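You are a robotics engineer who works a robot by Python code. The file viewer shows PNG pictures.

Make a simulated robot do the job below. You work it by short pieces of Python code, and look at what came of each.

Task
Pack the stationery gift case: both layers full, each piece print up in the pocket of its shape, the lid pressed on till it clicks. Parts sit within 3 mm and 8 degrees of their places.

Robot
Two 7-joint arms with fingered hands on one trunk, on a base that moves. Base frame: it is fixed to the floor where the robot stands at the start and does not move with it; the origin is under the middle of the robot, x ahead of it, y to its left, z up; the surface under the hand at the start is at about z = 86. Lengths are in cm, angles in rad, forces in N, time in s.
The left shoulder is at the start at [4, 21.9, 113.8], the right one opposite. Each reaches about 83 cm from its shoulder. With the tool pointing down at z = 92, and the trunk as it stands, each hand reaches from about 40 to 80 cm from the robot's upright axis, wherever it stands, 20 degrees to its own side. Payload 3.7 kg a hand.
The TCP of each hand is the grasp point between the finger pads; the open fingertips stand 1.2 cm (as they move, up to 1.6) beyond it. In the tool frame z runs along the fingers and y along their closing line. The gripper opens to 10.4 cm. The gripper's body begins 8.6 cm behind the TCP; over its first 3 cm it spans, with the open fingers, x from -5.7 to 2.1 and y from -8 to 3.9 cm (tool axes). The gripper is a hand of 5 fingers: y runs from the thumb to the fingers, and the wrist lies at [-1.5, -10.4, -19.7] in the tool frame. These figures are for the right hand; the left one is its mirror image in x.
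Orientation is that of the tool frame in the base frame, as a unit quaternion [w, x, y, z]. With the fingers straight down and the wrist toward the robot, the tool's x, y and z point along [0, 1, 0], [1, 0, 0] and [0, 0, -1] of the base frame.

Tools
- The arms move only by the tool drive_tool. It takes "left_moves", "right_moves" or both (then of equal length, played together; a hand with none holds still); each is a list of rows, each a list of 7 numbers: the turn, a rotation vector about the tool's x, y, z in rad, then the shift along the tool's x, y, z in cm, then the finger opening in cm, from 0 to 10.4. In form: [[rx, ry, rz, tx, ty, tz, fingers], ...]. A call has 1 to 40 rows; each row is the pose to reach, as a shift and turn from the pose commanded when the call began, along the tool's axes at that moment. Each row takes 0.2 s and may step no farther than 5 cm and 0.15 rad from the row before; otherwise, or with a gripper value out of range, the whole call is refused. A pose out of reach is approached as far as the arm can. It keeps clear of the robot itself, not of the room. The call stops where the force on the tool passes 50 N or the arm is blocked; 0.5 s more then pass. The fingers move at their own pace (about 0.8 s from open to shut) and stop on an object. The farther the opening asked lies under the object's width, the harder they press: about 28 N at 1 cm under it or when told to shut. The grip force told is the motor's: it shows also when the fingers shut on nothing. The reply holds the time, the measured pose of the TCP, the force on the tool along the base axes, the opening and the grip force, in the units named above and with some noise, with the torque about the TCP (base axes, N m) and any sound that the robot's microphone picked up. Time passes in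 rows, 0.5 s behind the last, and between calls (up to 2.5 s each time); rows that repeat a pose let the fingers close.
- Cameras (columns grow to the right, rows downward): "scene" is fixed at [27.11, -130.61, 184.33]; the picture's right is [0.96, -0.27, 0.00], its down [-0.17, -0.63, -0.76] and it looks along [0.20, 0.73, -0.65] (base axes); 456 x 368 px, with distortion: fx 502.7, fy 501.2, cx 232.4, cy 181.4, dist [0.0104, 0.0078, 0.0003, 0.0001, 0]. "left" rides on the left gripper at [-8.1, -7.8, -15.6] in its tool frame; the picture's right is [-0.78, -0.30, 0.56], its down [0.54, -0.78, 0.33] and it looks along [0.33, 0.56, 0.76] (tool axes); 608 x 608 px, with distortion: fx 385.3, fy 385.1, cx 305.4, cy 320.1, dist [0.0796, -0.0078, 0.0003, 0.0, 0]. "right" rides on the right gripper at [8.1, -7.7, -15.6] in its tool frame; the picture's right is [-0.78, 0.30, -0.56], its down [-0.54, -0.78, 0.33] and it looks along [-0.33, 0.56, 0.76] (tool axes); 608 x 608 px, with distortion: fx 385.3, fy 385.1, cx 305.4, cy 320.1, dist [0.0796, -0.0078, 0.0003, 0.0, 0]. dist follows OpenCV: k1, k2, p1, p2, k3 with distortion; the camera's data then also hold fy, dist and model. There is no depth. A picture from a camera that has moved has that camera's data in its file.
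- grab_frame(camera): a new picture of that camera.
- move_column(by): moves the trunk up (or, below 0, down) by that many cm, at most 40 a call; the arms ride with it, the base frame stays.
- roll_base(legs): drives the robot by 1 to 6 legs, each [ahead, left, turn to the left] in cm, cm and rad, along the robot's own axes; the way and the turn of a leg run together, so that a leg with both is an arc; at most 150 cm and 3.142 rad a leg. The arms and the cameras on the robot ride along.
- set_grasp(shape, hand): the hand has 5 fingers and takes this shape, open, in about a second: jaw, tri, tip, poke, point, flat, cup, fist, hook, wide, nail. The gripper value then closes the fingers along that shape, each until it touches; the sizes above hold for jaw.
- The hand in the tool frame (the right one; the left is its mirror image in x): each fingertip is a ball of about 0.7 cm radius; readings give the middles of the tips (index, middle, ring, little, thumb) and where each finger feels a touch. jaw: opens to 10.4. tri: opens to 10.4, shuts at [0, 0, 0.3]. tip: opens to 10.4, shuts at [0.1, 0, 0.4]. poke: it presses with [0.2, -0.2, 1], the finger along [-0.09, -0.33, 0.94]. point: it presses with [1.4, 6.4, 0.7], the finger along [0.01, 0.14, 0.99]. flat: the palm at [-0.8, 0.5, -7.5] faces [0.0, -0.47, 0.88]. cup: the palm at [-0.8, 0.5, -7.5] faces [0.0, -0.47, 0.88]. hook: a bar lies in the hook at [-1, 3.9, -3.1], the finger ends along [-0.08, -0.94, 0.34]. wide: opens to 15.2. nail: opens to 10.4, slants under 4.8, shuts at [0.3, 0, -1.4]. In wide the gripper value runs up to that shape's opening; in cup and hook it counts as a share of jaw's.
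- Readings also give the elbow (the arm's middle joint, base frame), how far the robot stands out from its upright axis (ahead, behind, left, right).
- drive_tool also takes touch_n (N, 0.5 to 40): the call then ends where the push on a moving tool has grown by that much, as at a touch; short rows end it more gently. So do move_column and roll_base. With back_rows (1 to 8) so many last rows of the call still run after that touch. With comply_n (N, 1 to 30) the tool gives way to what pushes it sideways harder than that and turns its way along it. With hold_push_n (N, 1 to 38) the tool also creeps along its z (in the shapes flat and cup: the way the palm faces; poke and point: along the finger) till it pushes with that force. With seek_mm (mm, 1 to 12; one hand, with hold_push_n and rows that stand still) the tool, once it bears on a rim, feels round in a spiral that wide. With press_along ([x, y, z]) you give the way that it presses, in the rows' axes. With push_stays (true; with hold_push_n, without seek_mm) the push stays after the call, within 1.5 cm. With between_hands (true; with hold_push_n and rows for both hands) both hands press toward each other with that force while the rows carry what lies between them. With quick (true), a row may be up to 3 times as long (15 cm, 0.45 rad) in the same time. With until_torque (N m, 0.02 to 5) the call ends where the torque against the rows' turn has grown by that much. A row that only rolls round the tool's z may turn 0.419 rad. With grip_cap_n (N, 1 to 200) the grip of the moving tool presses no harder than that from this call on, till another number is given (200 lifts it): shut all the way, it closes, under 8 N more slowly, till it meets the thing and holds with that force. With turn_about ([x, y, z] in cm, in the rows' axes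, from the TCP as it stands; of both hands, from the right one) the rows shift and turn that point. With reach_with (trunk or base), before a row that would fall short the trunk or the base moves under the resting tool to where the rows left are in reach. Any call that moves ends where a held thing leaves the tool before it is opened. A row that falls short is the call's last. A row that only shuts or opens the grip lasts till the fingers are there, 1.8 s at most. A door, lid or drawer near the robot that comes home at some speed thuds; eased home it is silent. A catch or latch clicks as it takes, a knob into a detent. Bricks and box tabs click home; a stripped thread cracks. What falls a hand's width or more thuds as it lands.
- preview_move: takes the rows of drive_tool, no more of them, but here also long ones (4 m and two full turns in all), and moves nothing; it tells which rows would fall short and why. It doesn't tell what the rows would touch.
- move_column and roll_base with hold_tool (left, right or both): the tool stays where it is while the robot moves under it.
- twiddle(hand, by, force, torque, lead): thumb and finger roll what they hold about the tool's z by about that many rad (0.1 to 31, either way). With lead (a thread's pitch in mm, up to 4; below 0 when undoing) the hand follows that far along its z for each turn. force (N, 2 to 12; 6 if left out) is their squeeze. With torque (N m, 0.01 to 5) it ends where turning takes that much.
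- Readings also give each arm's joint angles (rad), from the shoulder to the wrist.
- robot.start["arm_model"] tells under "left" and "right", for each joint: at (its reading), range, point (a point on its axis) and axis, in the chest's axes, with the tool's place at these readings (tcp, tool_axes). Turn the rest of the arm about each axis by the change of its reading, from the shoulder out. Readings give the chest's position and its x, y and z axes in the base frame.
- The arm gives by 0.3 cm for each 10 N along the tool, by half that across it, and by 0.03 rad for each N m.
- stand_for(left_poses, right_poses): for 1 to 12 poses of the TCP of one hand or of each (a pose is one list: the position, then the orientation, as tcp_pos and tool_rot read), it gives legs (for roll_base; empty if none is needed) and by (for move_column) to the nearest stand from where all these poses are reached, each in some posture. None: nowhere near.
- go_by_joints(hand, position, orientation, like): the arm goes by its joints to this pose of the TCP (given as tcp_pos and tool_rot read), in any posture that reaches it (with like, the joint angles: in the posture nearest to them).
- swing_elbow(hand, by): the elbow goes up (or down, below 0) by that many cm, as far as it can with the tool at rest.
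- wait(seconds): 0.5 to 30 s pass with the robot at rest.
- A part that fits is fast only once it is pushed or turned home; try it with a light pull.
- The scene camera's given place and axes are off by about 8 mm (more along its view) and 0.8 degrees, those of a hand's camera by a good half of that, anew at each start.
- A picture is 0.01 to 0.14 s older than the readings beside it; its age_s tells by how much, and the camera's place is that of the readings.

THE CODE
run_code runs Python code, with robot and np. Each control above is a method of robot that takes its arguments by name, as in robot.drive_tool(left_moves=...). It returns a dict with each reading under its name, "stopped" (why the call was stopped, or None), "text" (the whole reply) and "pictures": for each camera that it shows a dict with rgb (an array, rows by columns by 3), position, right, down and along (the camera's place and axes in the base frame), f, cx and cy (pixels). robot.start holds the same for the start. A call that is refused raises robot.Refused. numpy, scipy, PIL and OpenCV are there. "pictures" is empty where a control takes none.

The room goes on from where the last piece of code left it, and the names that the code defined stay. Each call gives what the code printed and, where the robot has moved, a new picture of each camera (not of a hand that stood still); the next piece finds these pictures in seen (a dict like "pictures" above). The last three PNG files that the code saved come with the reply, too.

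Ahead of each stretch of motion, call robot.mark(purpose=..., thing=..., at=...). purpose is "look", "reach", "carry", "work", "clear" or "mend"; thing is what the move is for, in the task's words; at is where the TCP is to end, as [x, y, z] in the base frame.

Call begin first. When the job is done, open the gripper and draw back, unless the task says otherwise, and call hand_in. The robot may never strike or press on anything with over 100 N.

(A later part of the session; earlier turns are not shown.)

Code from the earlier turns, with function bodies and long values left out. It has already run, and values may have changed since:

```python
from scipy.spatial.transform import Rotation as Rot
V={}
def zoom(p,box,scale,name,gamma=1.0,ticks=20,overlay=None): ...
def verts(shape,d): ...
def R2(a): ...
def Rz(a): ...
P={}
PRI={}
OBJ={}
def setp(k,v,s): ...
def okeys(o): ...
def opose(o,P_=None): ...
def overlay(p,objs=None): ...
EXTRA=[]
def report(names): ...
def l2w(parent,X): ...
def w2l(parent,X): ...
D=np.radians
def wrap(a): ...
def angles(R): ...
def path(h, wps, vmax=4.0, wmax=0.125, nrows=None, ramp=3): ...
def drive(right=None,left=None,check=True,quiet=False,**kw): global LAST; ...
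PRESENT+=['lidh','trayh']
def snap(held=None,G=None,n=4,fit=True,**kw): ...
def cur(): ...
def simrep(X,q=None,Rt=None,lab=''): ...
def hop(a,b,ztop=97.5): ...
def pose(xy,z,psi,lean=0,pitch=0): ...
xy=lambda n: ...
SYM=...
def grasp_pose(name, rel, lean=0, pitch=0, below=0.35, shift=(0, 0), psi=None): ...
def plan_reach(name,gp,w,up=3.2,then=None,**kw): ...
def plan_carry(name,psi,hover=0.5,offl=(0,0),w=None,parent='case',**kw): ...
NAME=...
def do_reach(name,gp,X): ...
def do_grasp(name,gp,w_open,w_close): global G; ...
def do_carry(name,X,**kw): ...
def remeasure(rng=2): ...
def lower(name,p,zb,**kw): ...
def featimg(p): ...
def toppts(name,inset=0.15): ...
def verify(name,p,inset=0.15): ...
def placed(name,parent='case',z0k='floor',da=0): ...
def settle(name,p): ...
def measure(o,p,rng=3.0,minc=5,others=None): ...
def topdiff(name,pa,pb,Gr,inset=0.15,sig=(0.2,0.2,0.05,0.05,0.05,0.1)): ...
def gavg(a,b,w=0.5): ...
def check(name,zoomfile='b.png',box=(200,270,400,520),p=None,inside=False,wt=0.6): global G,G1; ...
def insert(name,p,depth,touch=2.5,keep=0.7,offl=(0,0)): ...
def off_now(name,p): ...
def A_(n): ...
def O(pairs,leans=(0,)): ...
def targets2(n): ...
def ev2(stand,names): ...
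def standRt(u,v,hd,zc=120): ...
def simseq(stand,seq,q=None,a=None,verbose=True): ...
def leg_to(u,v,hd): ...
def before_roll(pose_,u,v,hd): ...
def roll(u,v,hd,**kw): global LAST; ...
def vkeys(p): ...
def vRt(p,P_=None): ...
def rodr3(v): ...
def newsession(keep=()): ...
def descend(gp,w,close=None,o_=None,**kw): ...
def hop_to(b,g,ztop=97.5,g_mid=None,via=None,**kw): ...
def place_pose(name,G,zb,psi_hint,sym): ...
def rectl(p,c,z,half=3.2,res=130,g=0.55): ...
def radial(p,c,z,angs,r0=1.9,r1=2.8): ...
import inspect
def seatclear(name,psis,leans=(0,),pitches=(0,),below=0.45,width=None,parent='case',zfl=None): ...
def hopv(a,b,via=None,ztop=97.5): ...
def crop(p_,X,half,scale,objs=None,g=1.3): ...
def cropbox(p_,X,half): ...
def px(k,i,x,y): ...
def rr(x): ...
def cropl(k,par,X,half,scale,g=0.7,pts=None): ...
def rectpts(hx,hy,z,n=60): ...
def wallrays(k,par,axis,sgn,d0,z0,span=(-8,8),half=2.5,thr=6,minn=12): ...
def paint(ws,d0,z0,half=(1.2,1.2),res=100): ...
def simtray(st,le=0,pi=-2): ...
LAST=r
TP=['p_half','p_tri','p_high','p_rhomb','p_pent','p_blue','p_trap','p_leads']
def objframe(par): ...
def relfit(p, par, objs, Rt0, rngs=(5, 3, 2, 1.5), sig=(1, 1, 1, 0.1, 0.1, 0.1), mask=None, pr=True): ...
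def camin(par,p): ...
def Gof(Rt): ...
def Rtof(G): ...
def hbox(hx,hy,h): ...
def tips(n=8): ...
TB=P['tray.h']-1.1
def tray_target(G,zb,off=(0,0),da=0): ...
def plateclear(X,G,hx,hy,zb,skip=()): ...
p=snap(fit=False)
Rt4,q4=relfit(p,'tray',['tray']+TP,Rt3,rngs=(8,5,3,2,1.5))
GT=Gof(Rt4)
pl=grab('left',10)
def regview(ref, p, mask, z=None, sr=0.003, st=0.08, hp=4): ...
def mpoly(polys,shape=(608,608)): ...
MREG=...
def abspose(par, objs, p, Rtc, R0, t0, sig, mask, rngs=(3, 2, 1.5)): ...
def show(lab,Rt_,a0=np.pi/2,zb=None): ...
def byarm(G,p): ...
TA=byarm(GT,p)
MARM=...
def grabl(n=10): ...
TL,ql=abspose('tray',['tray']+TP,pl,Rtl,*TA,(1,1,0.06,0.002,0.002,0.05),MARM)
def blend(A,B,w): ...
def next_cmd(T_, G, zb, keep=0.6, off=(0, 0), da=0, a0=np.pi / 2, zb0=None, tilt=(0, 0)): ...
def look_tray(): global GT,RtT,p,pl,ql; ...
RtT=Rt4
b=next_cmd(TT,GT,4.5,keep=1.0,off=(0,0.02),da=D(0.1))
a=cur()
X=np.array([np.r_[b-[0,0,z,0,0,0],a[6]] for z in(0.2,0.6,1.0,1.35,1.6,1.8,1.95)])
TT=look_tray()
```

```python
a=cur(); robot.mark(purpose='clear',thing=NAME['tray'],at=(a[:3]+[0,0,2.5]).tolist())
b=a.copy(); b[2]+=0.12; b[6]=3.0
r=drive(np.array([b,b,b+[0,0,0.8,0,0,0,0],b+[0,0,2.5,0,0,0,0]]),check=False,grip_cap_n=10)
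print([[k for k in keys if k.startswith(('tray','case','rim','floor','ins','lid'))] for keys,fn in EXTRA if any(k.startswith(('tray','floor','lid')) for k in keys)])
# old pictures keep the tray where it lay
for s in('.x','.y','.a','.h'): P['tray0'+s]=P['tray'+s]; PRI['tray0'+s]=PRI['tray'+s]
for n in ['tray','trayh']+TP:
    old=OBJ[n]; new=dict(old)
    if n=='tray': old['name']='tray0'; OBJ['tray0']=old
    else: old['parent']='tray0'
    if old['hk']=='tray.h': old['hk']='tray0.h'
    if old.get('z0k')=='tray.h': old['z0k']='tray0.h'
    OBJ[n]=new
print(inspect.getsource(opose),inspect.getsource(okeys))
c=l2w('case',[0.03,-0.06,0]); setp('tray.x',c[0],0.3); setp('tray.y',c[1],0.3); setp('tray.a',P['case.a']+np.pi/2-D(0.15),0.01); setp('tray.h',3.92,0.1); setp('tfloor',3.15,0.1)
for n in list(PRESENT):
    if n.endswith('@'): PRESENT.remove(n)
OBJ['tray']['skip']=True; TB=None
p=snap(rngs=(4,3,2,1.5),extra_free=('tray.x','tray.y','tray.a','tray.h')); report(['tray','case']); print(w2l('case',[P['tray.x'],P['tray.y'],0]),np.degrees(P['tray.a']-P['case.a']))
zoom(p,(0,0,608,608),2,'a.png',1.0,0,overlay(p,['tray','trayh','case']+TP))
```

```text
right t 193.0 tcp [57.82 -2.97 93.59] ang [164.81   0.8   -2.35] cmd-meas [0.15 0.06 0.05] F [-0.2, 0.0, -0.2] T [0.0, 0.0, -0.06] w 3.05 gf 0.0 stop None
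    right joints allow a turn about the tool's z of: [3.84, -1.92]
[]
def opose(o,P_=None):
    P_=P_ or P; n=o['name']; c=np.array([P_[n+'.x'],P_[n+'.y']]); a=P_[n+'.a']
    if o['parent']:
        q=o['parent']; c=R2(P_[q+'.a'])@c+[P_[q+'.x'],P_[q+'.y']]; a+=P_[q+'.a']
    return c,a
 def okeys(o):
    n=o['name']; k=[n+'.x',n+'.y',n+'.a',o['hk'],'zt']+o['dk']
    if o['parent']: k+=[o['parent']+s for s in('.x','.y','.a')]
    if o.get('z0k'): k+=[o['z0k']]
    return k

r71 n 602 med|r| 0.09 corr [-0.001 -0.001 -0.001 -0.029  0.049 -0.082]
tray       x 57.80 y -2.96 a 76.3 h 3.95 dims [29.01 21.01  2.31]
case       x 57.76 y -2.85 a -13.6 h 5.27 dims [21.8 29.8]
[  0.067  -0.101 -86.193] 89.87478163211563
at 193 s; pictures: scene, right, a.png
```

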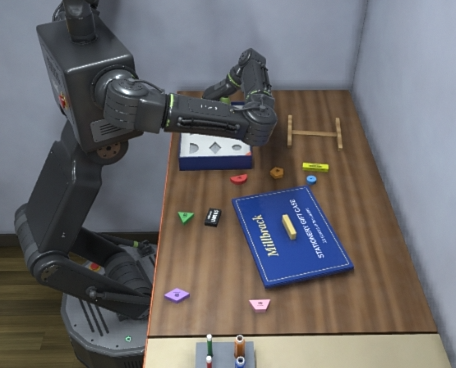

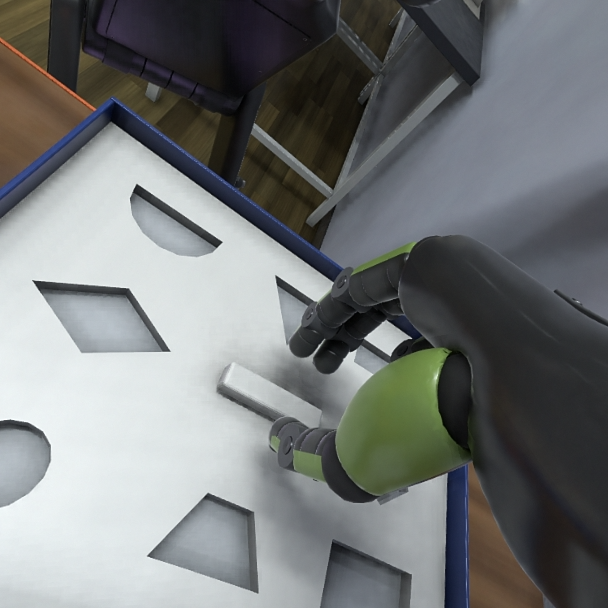

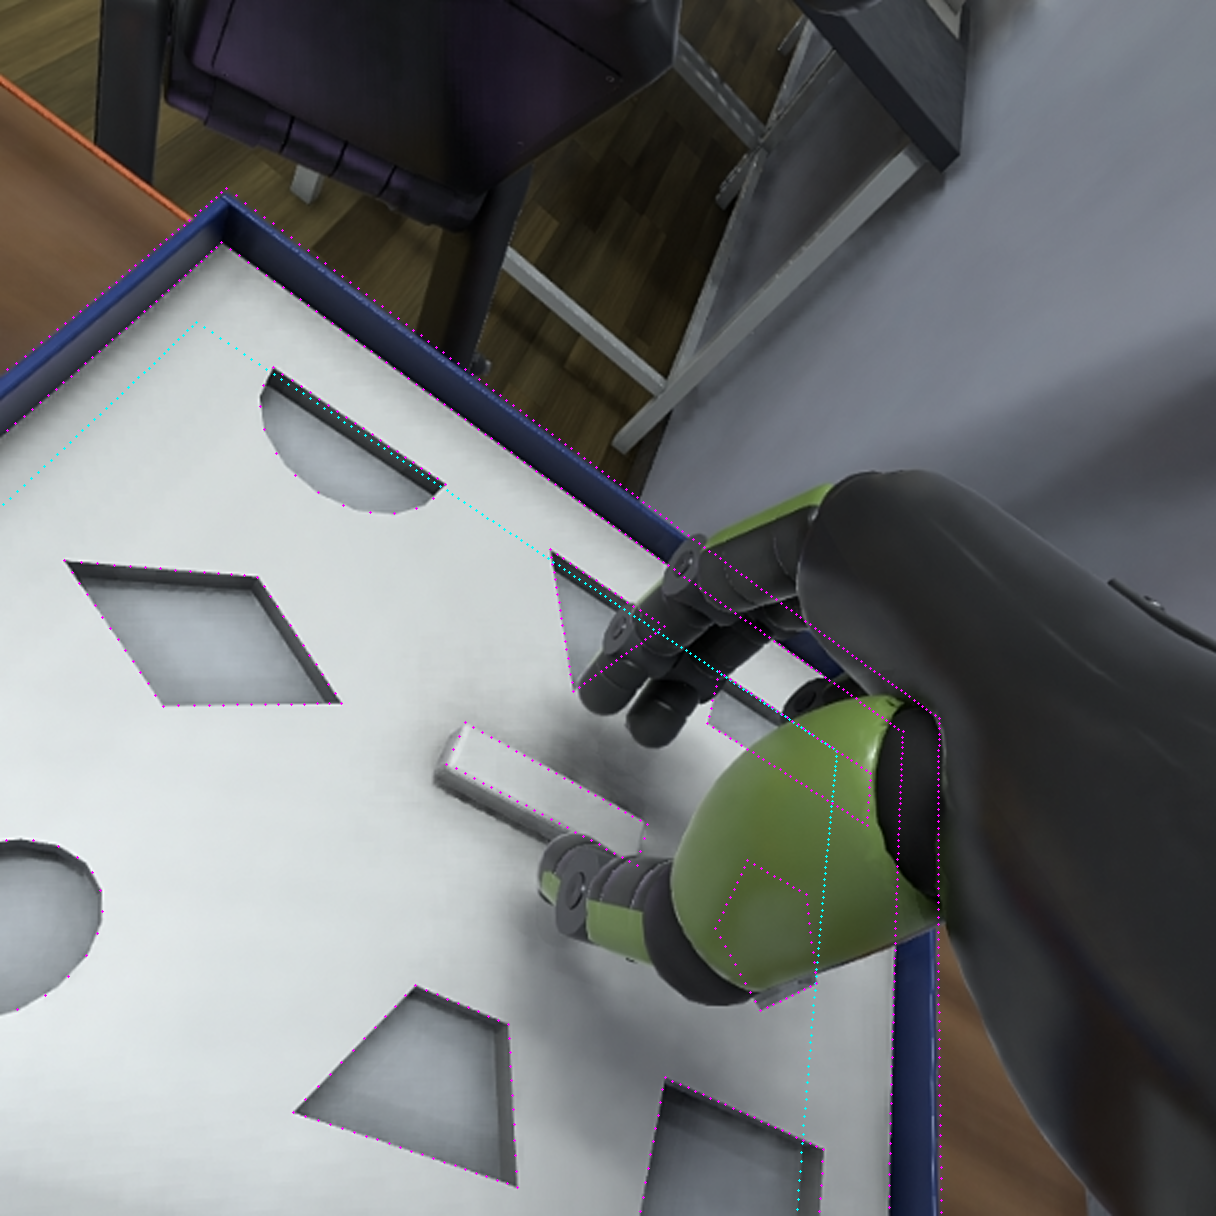

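```python
OBJ['rim']['skip']=True
UP=['high','blue','pent','half','leads','tri','trap','rhomb']
for n in UP:
    o=OBJ[n]; q=OBJ['p_'+n]; c,a=opose(o); cp,ap=opose(q)
    print(n,NAME[n],SYM[n],o['shape'],c.round(1),round(np.degrees(a),1),'->',cp.round(1),round(np.degrees(ap),1),'h %.2f'%P[o['hk']],[round(P[k],2) for k in o['dk']],[round(P[k],2) for k in q['dk']]); v=verts(o['shape'],[P[k] for k in o['dk']]); print('    ',v.round(2).tolist() if len(v)<8 else (v.min(0).round(2),v.max(0).round(2)))
def trial(seq,stand=None,q=None,a=None,ztop=97.5):
    Rt=None if stand is None else standRt(*stand); q=np.array(LAST['right_joint angles']) if q is None else q; a=cur()[:6] if a is None else a
    for n,pa,pb in seq:
        b=pose(xy(n),87.6,pa); c=pose(xy('p_'+n),91.5,pb)
        q=simrep(hop(a,b,ztop),q,Rt,lab='%-6s pick %4d'%(n,pa)); q=simrep(hop(b,c,ztop),q,Rt,lab='%-6s place%4d'%(n,pb)); a=c
    return q,a
q,a=trial([('high',67.5,166.3),('blue',75,100),('pent',87.6,130.3),('half',92,166.3)])
print(); q,a=trial([('blue',90,90),('pent',87.6,58.3),('high',67.5,166.3),('half',92,166.3),('leads',152,166.3),('tri',127.7,106.3)])
```

```text
high highlighter 2 rect [ 83.4 -25. ] -22.4 -> [53.5  7.3] 76.3 h 1.25 [np.float64(7.59), np.float64(1.97)] [np.float64(7.8), np.float64(2.19)]
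     [[3.8, -0.99], [3.8, 0.99], [-3.8, 0.99], [-3.8, -0.99]]
blue round blue piece 24 circ [ 80.  -30.2] -0.0 -> [ 62.1 -13.2] 76.3 h 1.25 [np.float64(2.75)] [np.float64(2.95)]
     (array([-1.38, -1.38]), array([1.38, 1.38]))
pent pentagon eraser 5 pent [ 71.4 -24.4] 15.6 -> [59.9  5.7] -13.7 h 1.26 [np.float64(2.1)] [np.float64(2.22)]
     [[2.1, 0.0], [0.65, 1.99], [-1.7, 1.23], [-1.7, -1.23], [0.65, -1.99]]
half half-round eraser 1 half [ 59.7 -24.5] -88.0 -> [ 49.5 -10.1] -13.8 h 1.27 [np.float64(5.13), np.float64(2.55)] [np.float64(5.39), np.float64(2.77)]
     (array([-1.28, -2.56]), array([1.28, 2.56]))
leads leads box 2 rect [ 48.5 -37.4] -117.9 -> [66.3  4.1] 76.3 h 1.29 [np.float64(5.52), np.float64(3.35)] [np.float64(5.79), np.float64(3.58)]
     [[2.76, -1.67], [2.76, 1.67], [-2.76, 1.67], [-2.76, -1.67]]
tri triangle eraser 3 tri [ 41.3 -35.4] 7.6 -> [51.4 -1.4] -13.7 h 1.25 [np.float64(4.41), np.float64(3.83)] [np.float64(4.8), np.float64(4.17)]
     [[2.55, 0.0], [-1.28, 2.21], [-1.28, -2.21]]
trap trapezoid eraser 1 trap [ 52.  -67.7] -103.4 -> [64.1 -4.5] 166.2 h 1.30 [np.float64(4.93), np.float64(2.39), np.float64(2.53)] [np.float64(5.31), np.float64(2.53), np.float64(2.79)]
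     [[1.27, -1.2], [1.27, 1.2], [-1.27, 2.47], [-1.27, -2.47]]
rhomb rhombus eraser 2 rhomb [ 34.3 -59.9] -11.1 -> [ 55.7 -11.6] 76.3 h 1.28 [np.float64(5.91), np.float64(3.54)] [np.float64(6.36), np.float64(3.82)]
     [[2.95, 0.0], [0.0, 1.77], [-2.95, 0.0], [0.0, -1.77]]
high   pick   67 end q [ 1.14  0.94 -1.3   1.23  1.84 -0.93 -0.86] elbow [ 55. -48. 113.] lowest [ 61. -33. 112.] margin 0.41 j6 row 0 q2max 0.98 err 0.00
high   place 166 end q [ 1.27  0.12 -1.46  1.42  1.89 -1.48 -1.4 ] elbow [ 61. -23. 111.] lowest [ 61. -23. 111.] margin 0.52 j2 row 17 q2max 0.97 err 0.00
blue   pick   75 end q [ 1.09  1.08 -1.28  1.29  1.97 -1.01 -1.09] elbow [ 52. -51. 113.] lowest [ 61. -23. 112.] margin 0.52 j6 row 1 q2max 1.11 err 0.00
blue   place 100 end q [ 1.15  1.03 -1.37  2.01  1.69 -0.97 -0.66] elbow [ 53. -50. 114.] lowest [ 53. -50. 114.] margin 0.49 j4 row 9 q2max 1.17 err 0.00
pent   pick   87 end q [ 1.06  1.16 -1.33  1.66  1.9  -0.95 -1.02] elbow [ 50. -53. 114.] lowest [ 50. -53. 114.] margin 0.49 j4 row 1 q2max 1.19 err 0.00
pent   place 130 end q [ 1.25  0.34 -1.42  1.53  1.79 -1.19 -0.96] elbow [ 61. -30. 111.] lowest [ 61. -30. 111.] margin 0.70 j4 row 5 q2max 1.17 err 0.00
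half   pick   92 end q [ 1.    1.39 -1.42  2.09  1.79 -0.79 -0.91] elbow [ 45. -57. 117.] lowest [ 61. -30. 112.] margin 0.35 j4 row 8 q2max 1.41 err 0.00
half   place 166 end q [ 1.18  0.68 -1.44  2.05  1.88 -1.44 -1.34] elbow [ 59. -40. 111.] lowest [ 59. -40. 111.] margin 0.33 j4 row 4 q2max 1.42 err 0.00

blue   pick   90 end q [ 1.12  0.99 -1.26  1.13  2.03 -1.22 -1.38] elbow [ 54. -49. 113.] lowest [ 61. -33. 112.] margin 0.41 j6 row 0 q2max 1.03 err 0.00
blue   place  90 end q [ 1.15  1.06 -1.4   2.08  1.55 -0.89 -0.42] elbow [ 53. -51. 114.] lowest [ 54. -49. 113.] margin 0.42 j4 row 9 q2max 1.15 err 0.00
pent   pick   87 end q [ 1.07  1.16 -1.34  1.66  1.91 -0.94 -1.02] elbow [ 50. -53. 114.] lowest [ 50. -53. 114.] margin 0.42 j4 row 1 q2max 1.20 err 0.00
pent   place  58 end q [ 1.22  0.43 -1.51  2.01  0.76 -1.18  0.87] elbow [ 61. -33. 110.] lowest [ 61. -33. 110.] margin 0.40 j4 row 8 q2max 1.18 err 0.00
high   pick   67 end q [ 1.14  0.94 -1.3   1.23  1.84 -0.93 -0.86] elbow [ 55. -48. 112.] lowest [ 61. -33. 111.] margin 0.46 j4 row 2 q2max 1.01 err 0.00
high   place 166 end q [ 1.26  0.12 -1.46  1.42  1.89 -1.48 -1.4 ] elbow [ 61. -23. 111.] lowest [ 61. -23. 111.] margin 0.52 j2 row 17 q2max 0.97 err 0.00
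half   pick   92 end q [ 0.98  1.39 -1.4   2.09  1.79 -0.79 -0.91] elbow [ 45. -57. 117.] lowest [ 61. -23. 112.] margin 0.35 j4 row 10 q2max 1.41 err 0.00
half   place 166 end q [ 1.17  0.67 -1.43  2.05  1.87 -1.45 -1.34] elbow [ 59. -40. 111.] lowest [ 59. -40. 111.] margin 0.33 j4 row 4 q2max 1.42 err 0.00
leads  pick  152 end q [ 0.98  1.61 -1.48  2.14  1.94 -1.37 -2.03] elbow [ 39. -59. 120.] lowest [ 59. -41. 111.] margin 0.21 j4 row 6 q2max 1.64 err 0.00
leads  place 166 end q [ 1.35  0.08 -1.47  0.91  1.97 -1.67 -1.82] elbow [ 61. -22. 114.] lowest [ 61. -22. 114.] margin 0.31 j4 row 2 q2max 1.63 err 0.00
tri    pick  127 end q [ 1.04  1.86 -1.75  2.38  1.91 -1.   -1.79] elbow [ 32. -60. 124.] lowest [ 61. -22. 114.] margin 0.05 j4 row 12 q2max 1.91 err 0.00
tri    place 106 end q [ 1.2   0.67 -1.51  2.18  1.32 -0.95 -0.14] elbow [ 59. -40. 111.] lowest [ 59. -40. 111.] margin 0.00 j4 row 3 q2max 1.92 err 2.21
at 193 s; pictures: none, as the robot has not moved
```

```python
gp=grasp_pose('high',90,0,-3,below=0.24)
X=plan_reach('high',gp,3.4,then=pose(xy('p_high'),91.5,166.3,0,-3))
p=do_reach('high',gp,X)
```

```text
clear [('high', (0.68, 18.0, [-0.8, 2.4, 0.4])), ('blue', (1.19, 18.0, [0.0, -3.0, -1.0])), ('trayh', (1.83, 0.0, [-0.8, 2.2, 0.4]))]
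reach end q [ 1.16  0.99 -1.27  1.29  1.88 -0.94 -0.86] elbow [ 54. -49. 113.] lowest [ 61. -33. 112.] margin 0.41 j6 row 0 q2max 1.00 err 0.00
carry end q [ 1.25  0.12 -1.45  1.38  1.93 -1.49 -1.44] elbow [ 61. -23. 111.] lowest [ 61. -23. 111.] margin 0.51 j6 row 16 q2max 0.99 err 0.00
preview every row is in reach
right t 197.5 tcp [ 83.42 -25.18  90.83] ang [67.63 -0.07 -3.17] cmd-meas [-0.05  0.1  -0.08] F [-0.6, -0.3, 0.4] T [-0.01, 0.0, -0.02] w 3.38 gf 0.0 stop None
    right joints allow a turn about the tool's z of: [3.665, -1.047]
[1.122, 0.977, -1.208, 1.292, 1.838, -0.962, -0.838] [54.05, -48.96, 112.69]
r72 n 293 med|r| 0.11 corr [ 0.001  0.    -0.001  0.05  -0.058  0.082]
high       x 83.39 y -25.07 a -22.5 h 1.25 dims [7.57 1.97]
at 198 s; pictures: scene, right, a.png
```

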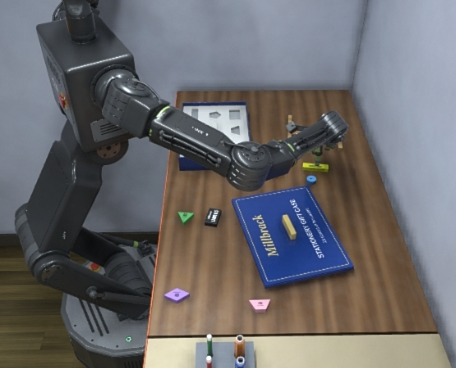

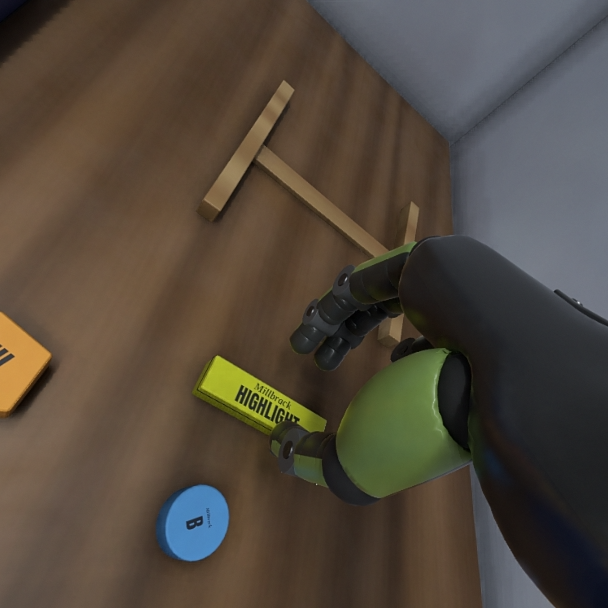

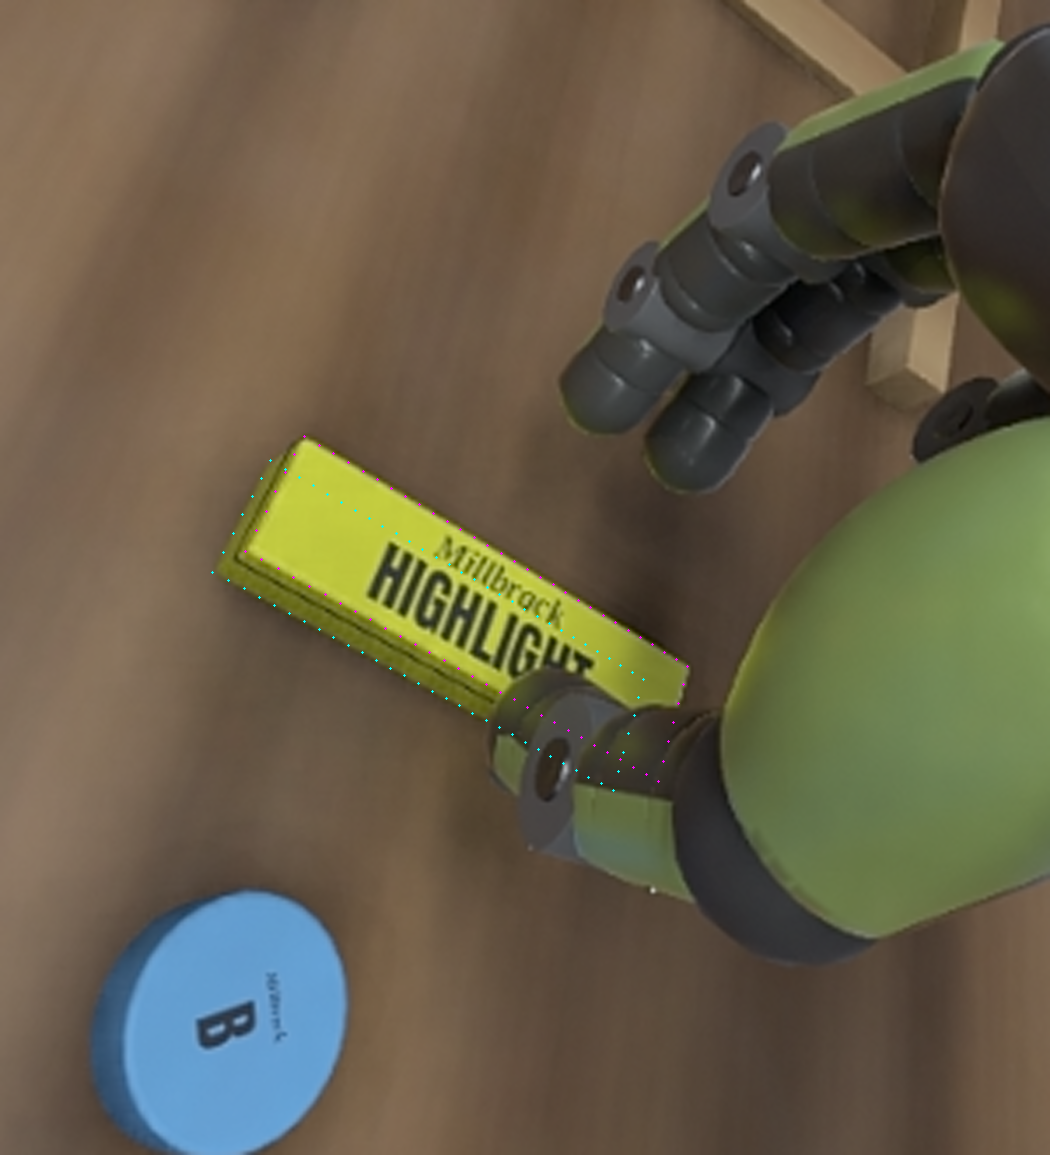

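```python
gp=grasp_pose('high',90,0,-3,below=0.3)
pg=do_grasp('high',gp,3.1,0.85)
X=plan_carry('high',166.3,hover=0.5,w=2.3,parent='tray')
```

```text
right t 200.1 tcp [ 83.34 -25.13  87.38] ang [67.63 -0.07 -3.17] cmd-meas [0.03 0.02 0.1 ] F [-0.6, 0.4, 1.0] T [0.02, -0.01, 0.01] w 1.57 gf 10.2 stop None
    right_mean force: [0.01, -0.13, -0.02]
    right_touch: [[0.9, 0.85, 0.31], [-0.93, 0.73, 0.41], -, -, [0.02, -1.07, 0.33]]
    right joints allow a turn about the tool's z of: [3.491, -0.873]
r73 n 262 med|r| 0.14 corr [ 0.001 -0.    -0.001  0.012 -0.037  0.031]
high       x 83.38 y -25.09 a -22.5 h 1.25 dims [7.57 1.98]
high_g     x 83.41 y -25.02 a -23.9 h 1.25 dims [7.57 1.98]
G [ 0.029 -0.129  1.316] tips [[-0.87, 1.49, -0.3], [0.95, 1.39, -0.19], [0.16, -1.63, -0.32]]
touch res [-0.09 -0.15  0.01]
target [53.446  7.28  91.945] [168.016  -0.026  -3.176] 18
clear [('case', (1.09, 18.0, [-0.8, 2.7, -0.6])), ('blue', (1.53, 0.0, [0.0, -2.8, -1.4]))]
seated: clear [('case', (0.54, 0.0, [-0.8, 2.9, -0.9]))]
carry end q [ 1.24  0.1  -1.43  1.37  1.92 -1.52 -1.46] elbow [ 60. -23. 111.] lowest [ 60. -23. 111.] margin 0.48 j6 row 16 q2max 0.99 err 0.00
preview every row is in reach
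at 200 s; pictures: scene, right, a.png
```

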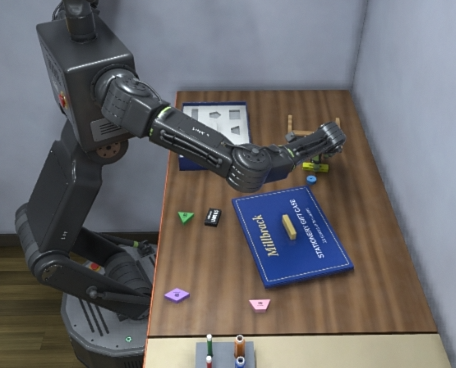

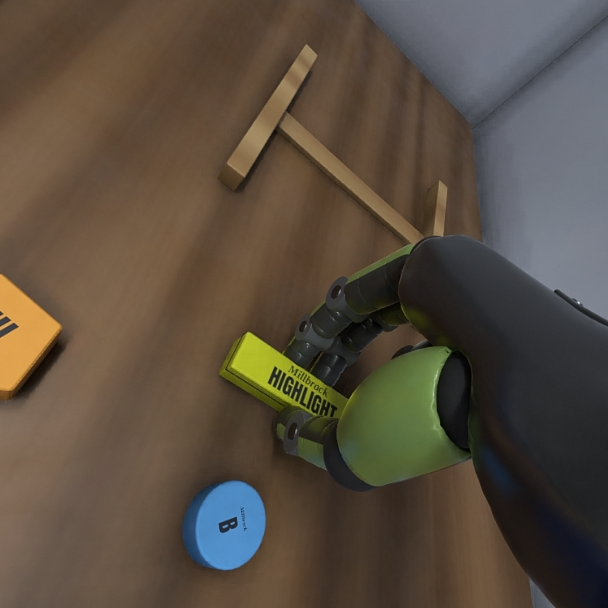

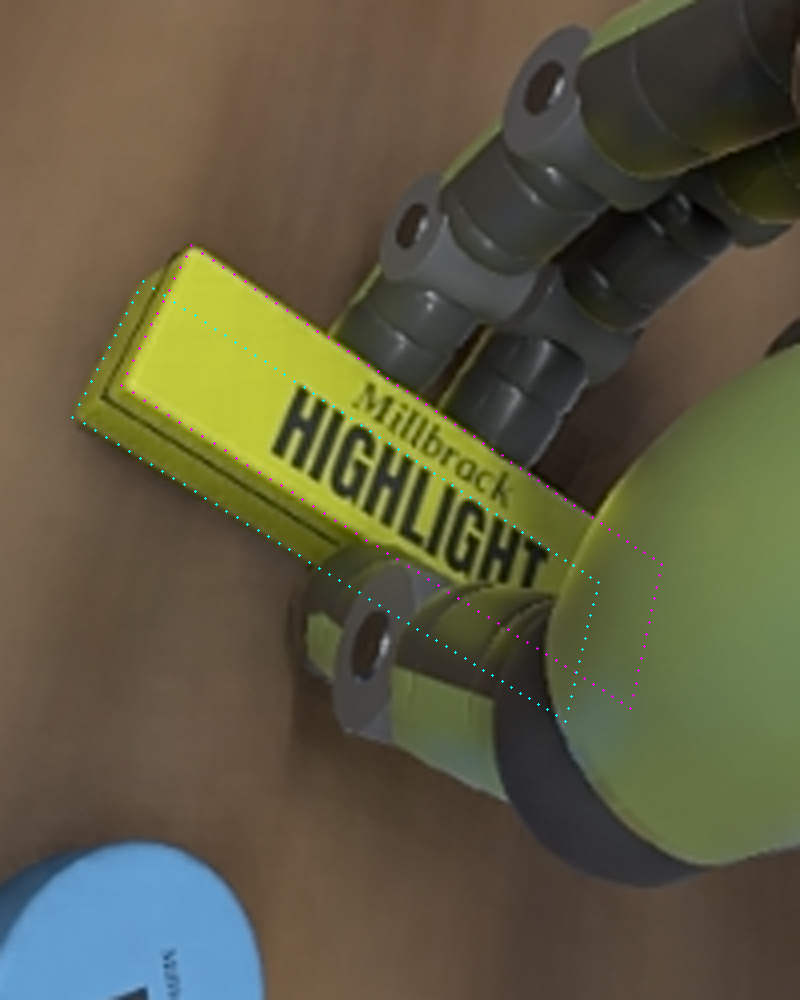

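```python
p=do_carry('high',X)
```

```text
right t 204.9 tcp [53.39  7.37 92.04] ang [167.98  -0.16  -3.11] cmd-meas [ 0.06 -0.09 -0.1 ] F [0.1, 0.0, -0.2] T [0.02, 0.03, 0.01] w 1.56 gf 10.0 stop None
    right_touch: [[0.96, 0.95, 0.31], [-0.92, 0.77, 0.4], -, -, [0.08, -1.13, 0.33]]
    right joints allow a turn about the tool's z of: [3.84, -1.92]
[1.246, 0.105, -1.414, 1.381, 1.923, -1.527, -1.447] [60.13, -22.86, 110.73]
r74 n 287 med|r| 0.07 corr [-0.    -0.    -0.001  0.039  0.067  0.027]
topdiff [-0.002  0.008 -0.016] [ 0.18  0.01 -0.74] rms 0.19
inhand high d [-0.022  0.015  0.006] [0.71 0.57 0.36] n 100 med 0.09
inhand high d [-0.05  -0.007  0.017] [ 0.62 -1.05 -1.59] n 102 med 0.19
   pick  case axes [-0.024  0.061] z 0.73 yaw 0.03 tilt [-0.07 -0.33]
   print case axes [-0.032  0.06 ] z 0.71 yaw -0.71 tilt [ 0.11 -0.37]
   edge  case axes [-0.002  0.033] z 0.74 yaw -1.93 tilt [-0.57 -1.86]
   cmd-cam [ 0.015 -0.044 -0.232] [-0.01  0.34 -0.  ]
p_high     x 8.92 y 6.58 a -0.0 h 3.96 dims [7.79 2.18]
at 205 s; pictures: scene, right, b.png
```

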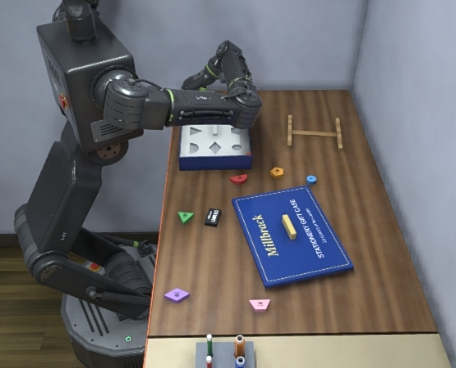

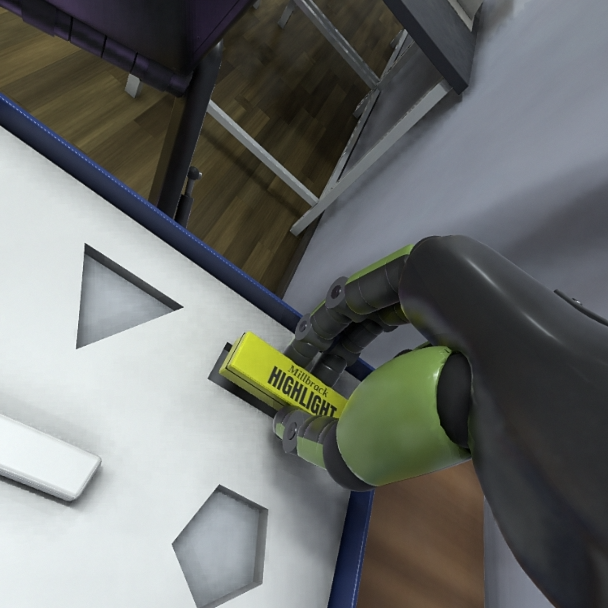

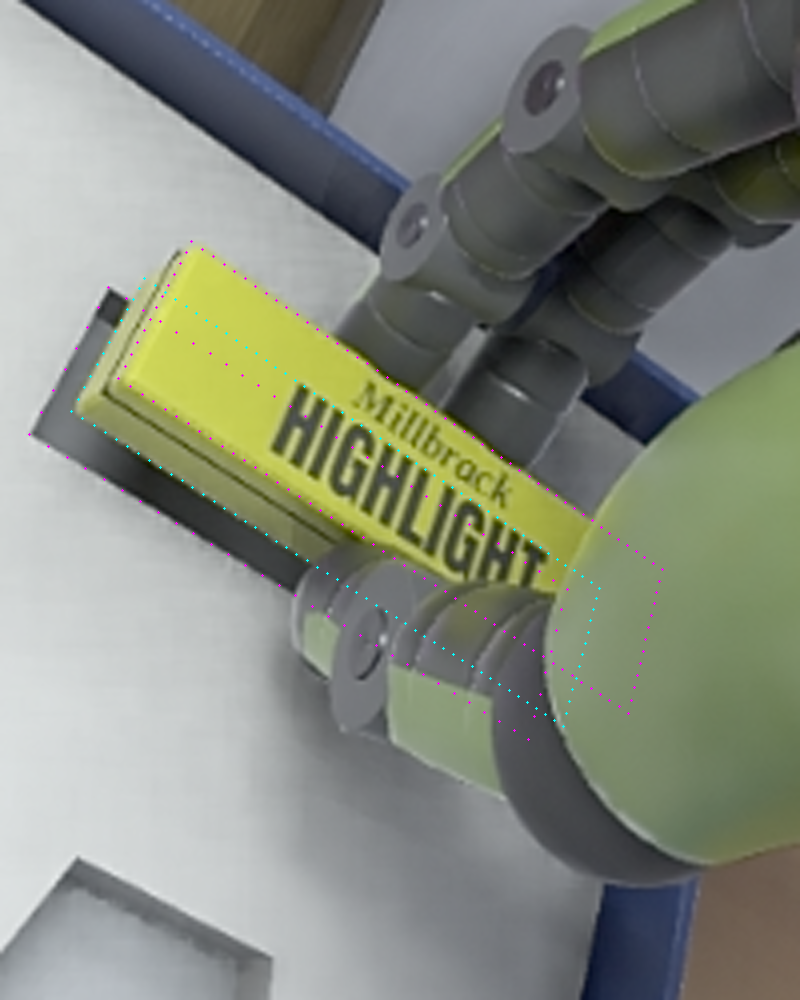

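```python
p=check('high',p=p,wt=0.85)
lower('high',p,0.18,keep=0.6); p=check('high',wt=0.85)
```

```text
topdiff [-0.002  0.008 -0.016] [ 0.18  0.01 -0.74] rms 0.19
inhand high d [-0.022  0.015  0.006] [0.71 0.57 0.36] n 100 med 0.09
inhand high d [-0.05  -0.007  0.017] [ 0.62 -1.05 -1.59] n 102 med 0.19
   pick  case axes [-0.024  0.061] z 0.73 yaw 0.03 tilt [-0.07 -0.33]
   print case axes [-0.032  0.06 ] z 0.71 yaw -0.71 tilt [ 0.11 -0.37]
   edge  case axes [-0.002  0.033] z 0.74 yaw -1.93 tilt [-0.57 -1.86]
   cmd-cam [ 0.015 -0.044 -0.232] [-0.01  0.34 -0.  ]
to [53.452  7.249 91.501] [168.917   0.216  -3.043]
right t 205.9 tcp [53.48  7.3  91.54] ang [168.89   0.36  -2.82] cmd-meas [-0.03 -0.05 -0.04] F [-1.0, -0.4, -0.6] T [-0.01, -0.04, 0.0] w 1.56 gf 9.9 stop None
    right_touch: [[0.92, 0.82, 0.28], [-0.9, 0.84, 0.42], -, -, [-0.08, -1.08, 0.35]]
    right joints allow a turn about the tool's z of: [4.014, -1.745]
r75 n 250 med|r| 0.05 corr [ 0.     0.    -0.001  0.057 -0.037 -0.074]
topdiff [-0.007  0.005 -0.009] [ 0.21  0.07 -0.7 ] rms 0.19
inhand high d [-0.022  0.015  0.006] [0.71 0.57 0.36] n 100 med 0.08
inhand high d [-0.141  0.002  0.006] [ 0.59  1.09 -0.38] n 100 med 0.09
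   pick  case axes [ 0.075 -0.021] z 0.18 yaw 1.03 tilt [-0.21  0.44]
   print case axes [ 0.071 -0.028] z 0.17 yaw 0.33 tilt [0.01 0.47]
   edge  case axes [ 0.09 -0.14] z 0.18 yaw 0.29 tilt [-0.21  0.98]
   cmd-cam [-0.047  0.017 -0.11 ] [-0.1  -0.15 -0.16]
at 206 s; pictures: scene, right, b.png
```

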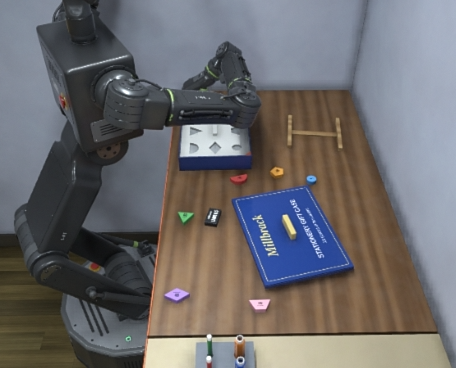

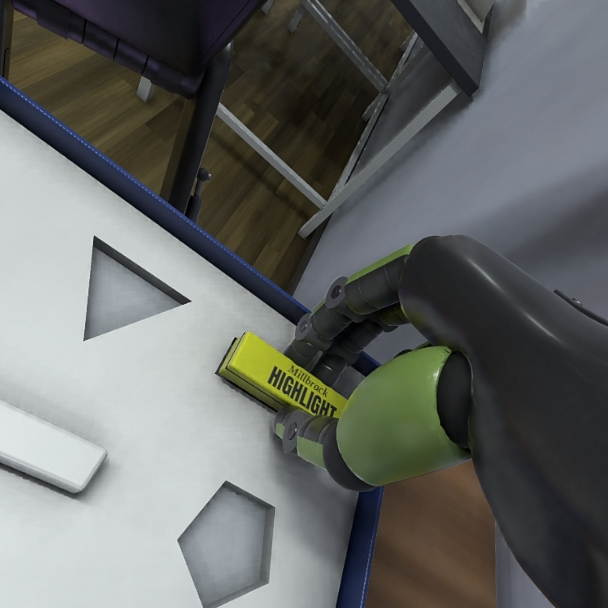

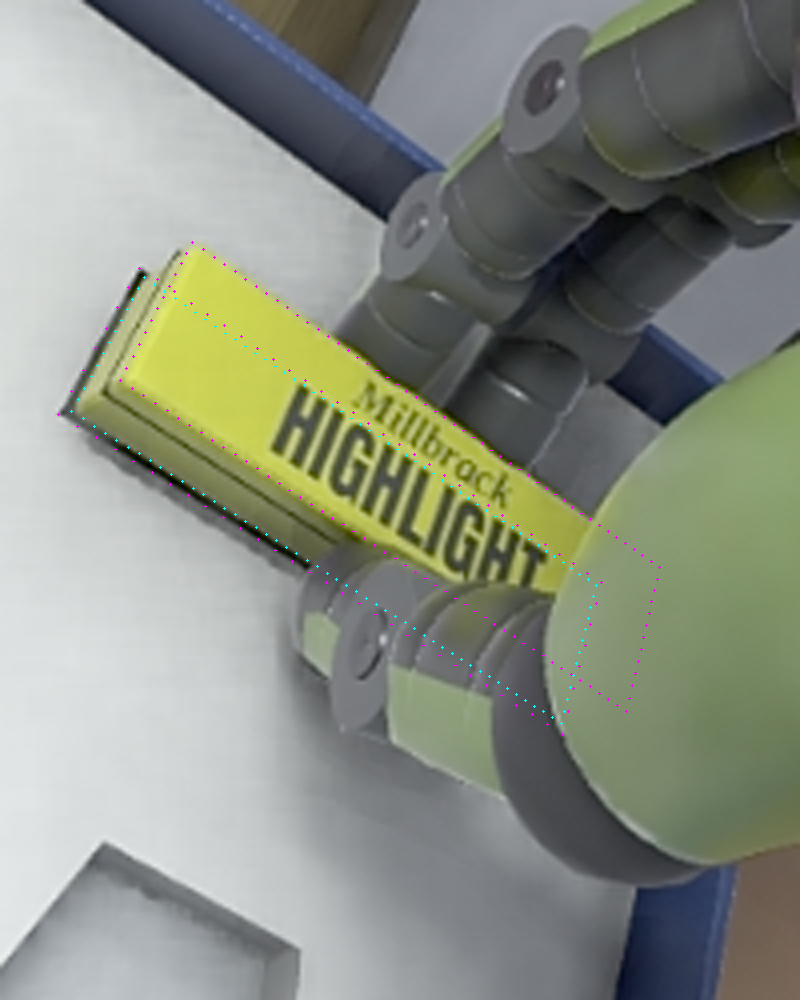

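```python
insert('high',p,0.25,keep=0.7); p=check('high',inside=True)
```

```text
shift [-0.046  0.044] [-0.26 -0.43 -0.02] down 0.39
right t 207.5 tcp [53.42  7.41 91.3 ] ang [168.39  -0.04  -2.77] cmd-meas [-0.05 -0.1  -0.01] F [-0.1, -0.9, 0.3] T [0.0, -0.03, 0.0] w 1.36 gf 10.2 stop stopped in row 4 (right hand): the force on the tool changed by as much as was asked; the commanded pose now lies on the row's line, as far along as the tool got
    right_touch: [[0.77, 0.92, 0.44], [-0.96, 0.88, 0.44], -, -, [-0.03, -1.08, 0.42]]
    right joints allow a turn about the tool's z of: [4.014, -1.745]
    stopped in row 4 (right hand): the force on the tool changed by as much as was asked; the commanded pose now lies on the row's line, as far along as the tool got
r76 n 252 med|r| 0.06 corr [-0.    -0.001 -0.001 -0.044  0.022 -0.046]
topdiff [ 0.01   0.015 -0.001] [-0.97 -1.12 -1.37] rms 0.16
   pick  case axes [0.039 0.106] z -0.04 yaw 0.52 tilt [-0.32  0.11]
   print case axes [0.024 0.115] z -0.04 yaw -0.82 tilt [-1.53 -0.75]
   cmd-cam [-0.11  -0.053 -0.101] [ 0.16 -0.23 -0.22]
at 207 s; pictures: scene, b.png
```

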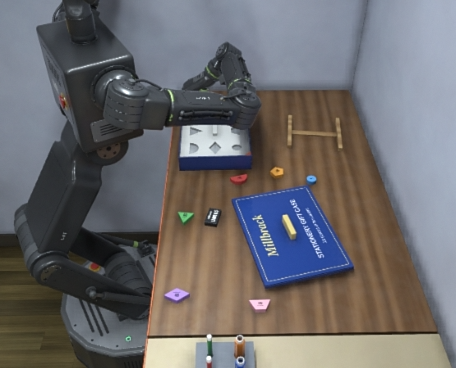

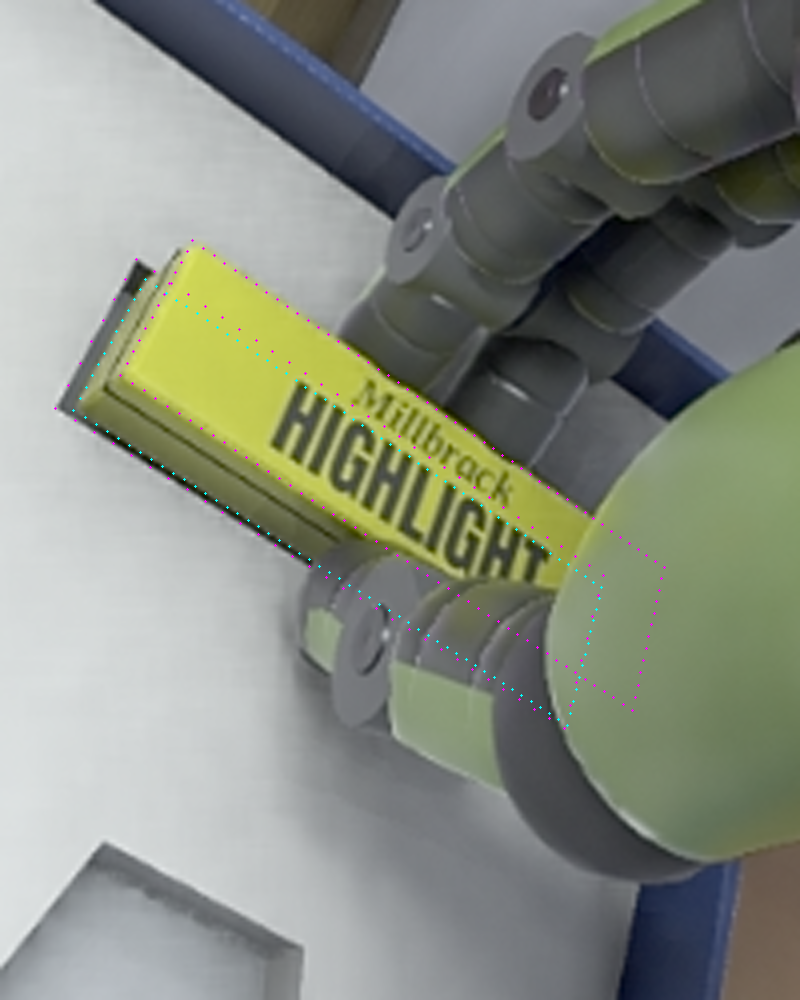

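```python
a=cur(); b=a.copy(); b[:2]+=R2(P['case.a'])@np.array([0.0,-0.1]); b[3]+=D(0.7); b[2]+=0.02
drive(np.array([b,b-[0,0,0.08,0,0,0,0],b-[0,0,0.2,0,0,0,0]]),check=False,touch_n=3.5); p=check('high',inside=True)
```

```text
right t 208.9 tcp [53.46  7.33 91.41] ang [169.44  -0.22  -2.95] cmd-meas [-0.11 -0.1  -0.2 ] F [-0.2, -0.3, 0.1] T [0.0, 0.01, 0.01] w 1.35 gf 10.4 stop stopped in row 3 (right hand): the force on the tool changed by as much as was asked; the commanded pose now lies on the row's line, as far along as the tool got
    right_touch: [[0.83, 0.93, 0.37], [-0.88, 0.86, 0.43], -, -, [0.01, -1.25, 0.38]]
    right joints allow a turn about the tool's z of: [4.014, -1.745]
    stopped in row 3 (right hand): the force on the tool changed by as much as was asked; the commanded pose now lies on the row's line, as far along as the tool got
r77 n 248 med|r| 0.06 corr [ 0.    -0.001 -0.    -0.059  0.003  0.004]
topdiff [ 0.047  0.001 -0.002] [-1.03 -1.57 -0.39] rms 0.18
   pick  case axes [-0.052 -0.033] z -0.01 yaw 1.54 tilt [-0.35 -0.01]
   print case axes [-0.054  0.014] z -0.01 yaw 1.17 tilt [-1.69 -1.32]
   cmd-cam [-0.013 -0.03  -0.208] [-0.14 -0.12 -0.23]
at 209 s; pictures: scene, b.png
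```

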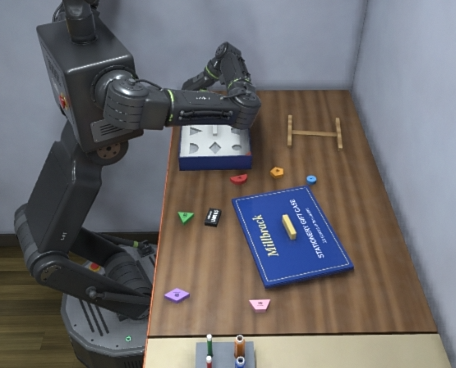

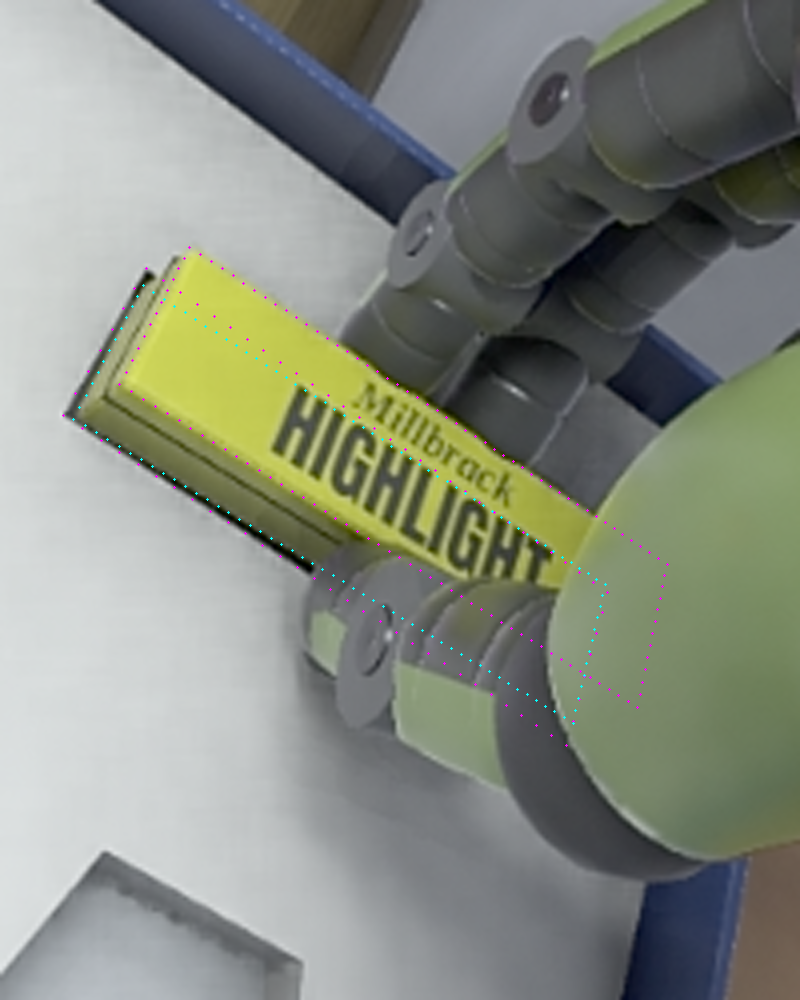

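```python
a=cur(); b=a.copy(); b[:2]+=R2(P['case.a'])@np.array([0.04,0.0]); b[3]-=D(0.9); b[2]+=0.03
drive(np.array([b,b-[0,0,0.06,0,0,0,0],b-[0,0,0.15,0,0,0,0],b-[0,0,0.15,0,0,0,0],b-[0,0,0.15,0,0,0,0]]),check=False); p=check('high',inside=True); print(LAST['right_fingertips'])
```

```text
right t 210.0 tcp [53.53  7.29 91.41] ang [168.39   0.04  -2.85] cmd-meas [-0.14 -0.07 -0.32] F [0.3, -0.2, 3.3] T [-0.03, -0.06, -0.03] w 1.34 gf 9.9 stop None
    right_mean force: [0.41, -0.23, 2.58]
    right_touch: [[0.77, 0.9, 0.41], [-0.9, 0.88, 0.47], -, -, [-0.03, -1.25, 0.45]]
    right joints allow a turn about the tool's z of: [3.84, -1.745]
r78 n 251 med|r| 0.06 corr [ 0.001 -0.001 -0.001 -0.034 -0.042 -0.091]
topdiff [ 0.052  0.016 -0.009] [-1.31 -1.55 -0.27] rms 0.19
   pick  case axes [0.042 0.062] z -0.04 yaw 0.49 tilt [-0.35  0.07]
   print case axes [0.025 0.114] z -0.05 yaw 0.24 tilt [-1.98 -1.13]
   cmd-cam [-0.088 -0.126 -0.296] [ 0.02 -0.19 -0.24]
[[0.8, 1.42, 0.39], [-0.98, 1.42, 0.42], [-2.49, -0.49, -6.63], [-3.73, -0.58, -7.0], [-0.05, -1.55, 0.28]]
at 210 s; pictures: scene, b.png
```

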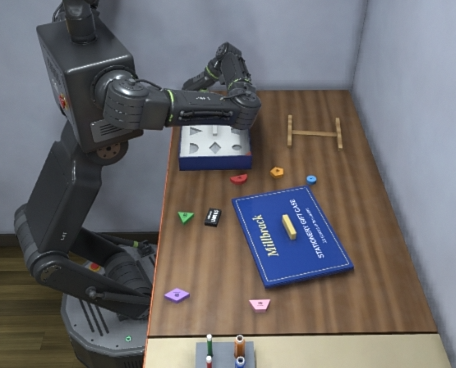

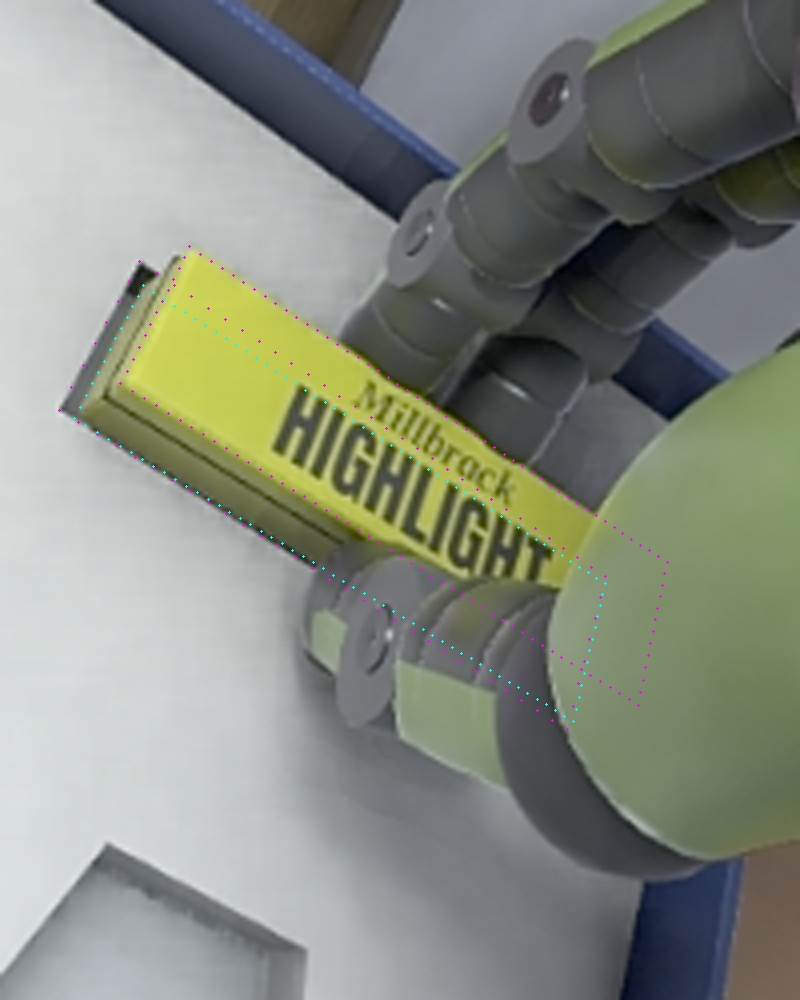

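```python
a=cur(); b=a.copy(); b[:2]+=R2(P['case.a'])@np.array([-0.01,-0.1]); b[2]+=0.07; b[4]+=D(0.6)
drive(np.array([b,b]),check=False); p=check('high',inside=True)
```

```text
right t 210.6 tcp [53.28  7.16 91.22] ang [168.41   0.53  -2.8 ] cmd-meas [ 0.07 -0.04 -0.06] F [1.3, 1.1, 2.3] T [-0.01, -0.04, 0.04] w 1.34 gf 10.2 stop None
    right_touch: [[0.72, 0.91, 0.46], [-0.92, 0.85, 0.34], -, -, [-0.02, -1.32, 0.55]]
    right joints allow a turn about the tool's z of: [3.84, -1.745]
r79 n 249 med|r| 0.06 corr [-0.     0.    -0.001  0.027  0.017 -0.059]
topdiff [ 0.073  0.016 -0.003] [-1.31 -1.41  0.7 ] rms 0.18
   pick  case axes [ 0.028 -0.047] z -0.05 yaw 0.50 tilt [-0.34  0.57]
   print case axes [0.011 0.026] z -0.05 yaw 1.23 tilt [-1.93 -0.5 ]
   cmd-cam [-0.076 -0.131 -0.212] [ 0.   -0.09 -0.34]
at 211 s; pictures: scene, b.png
```

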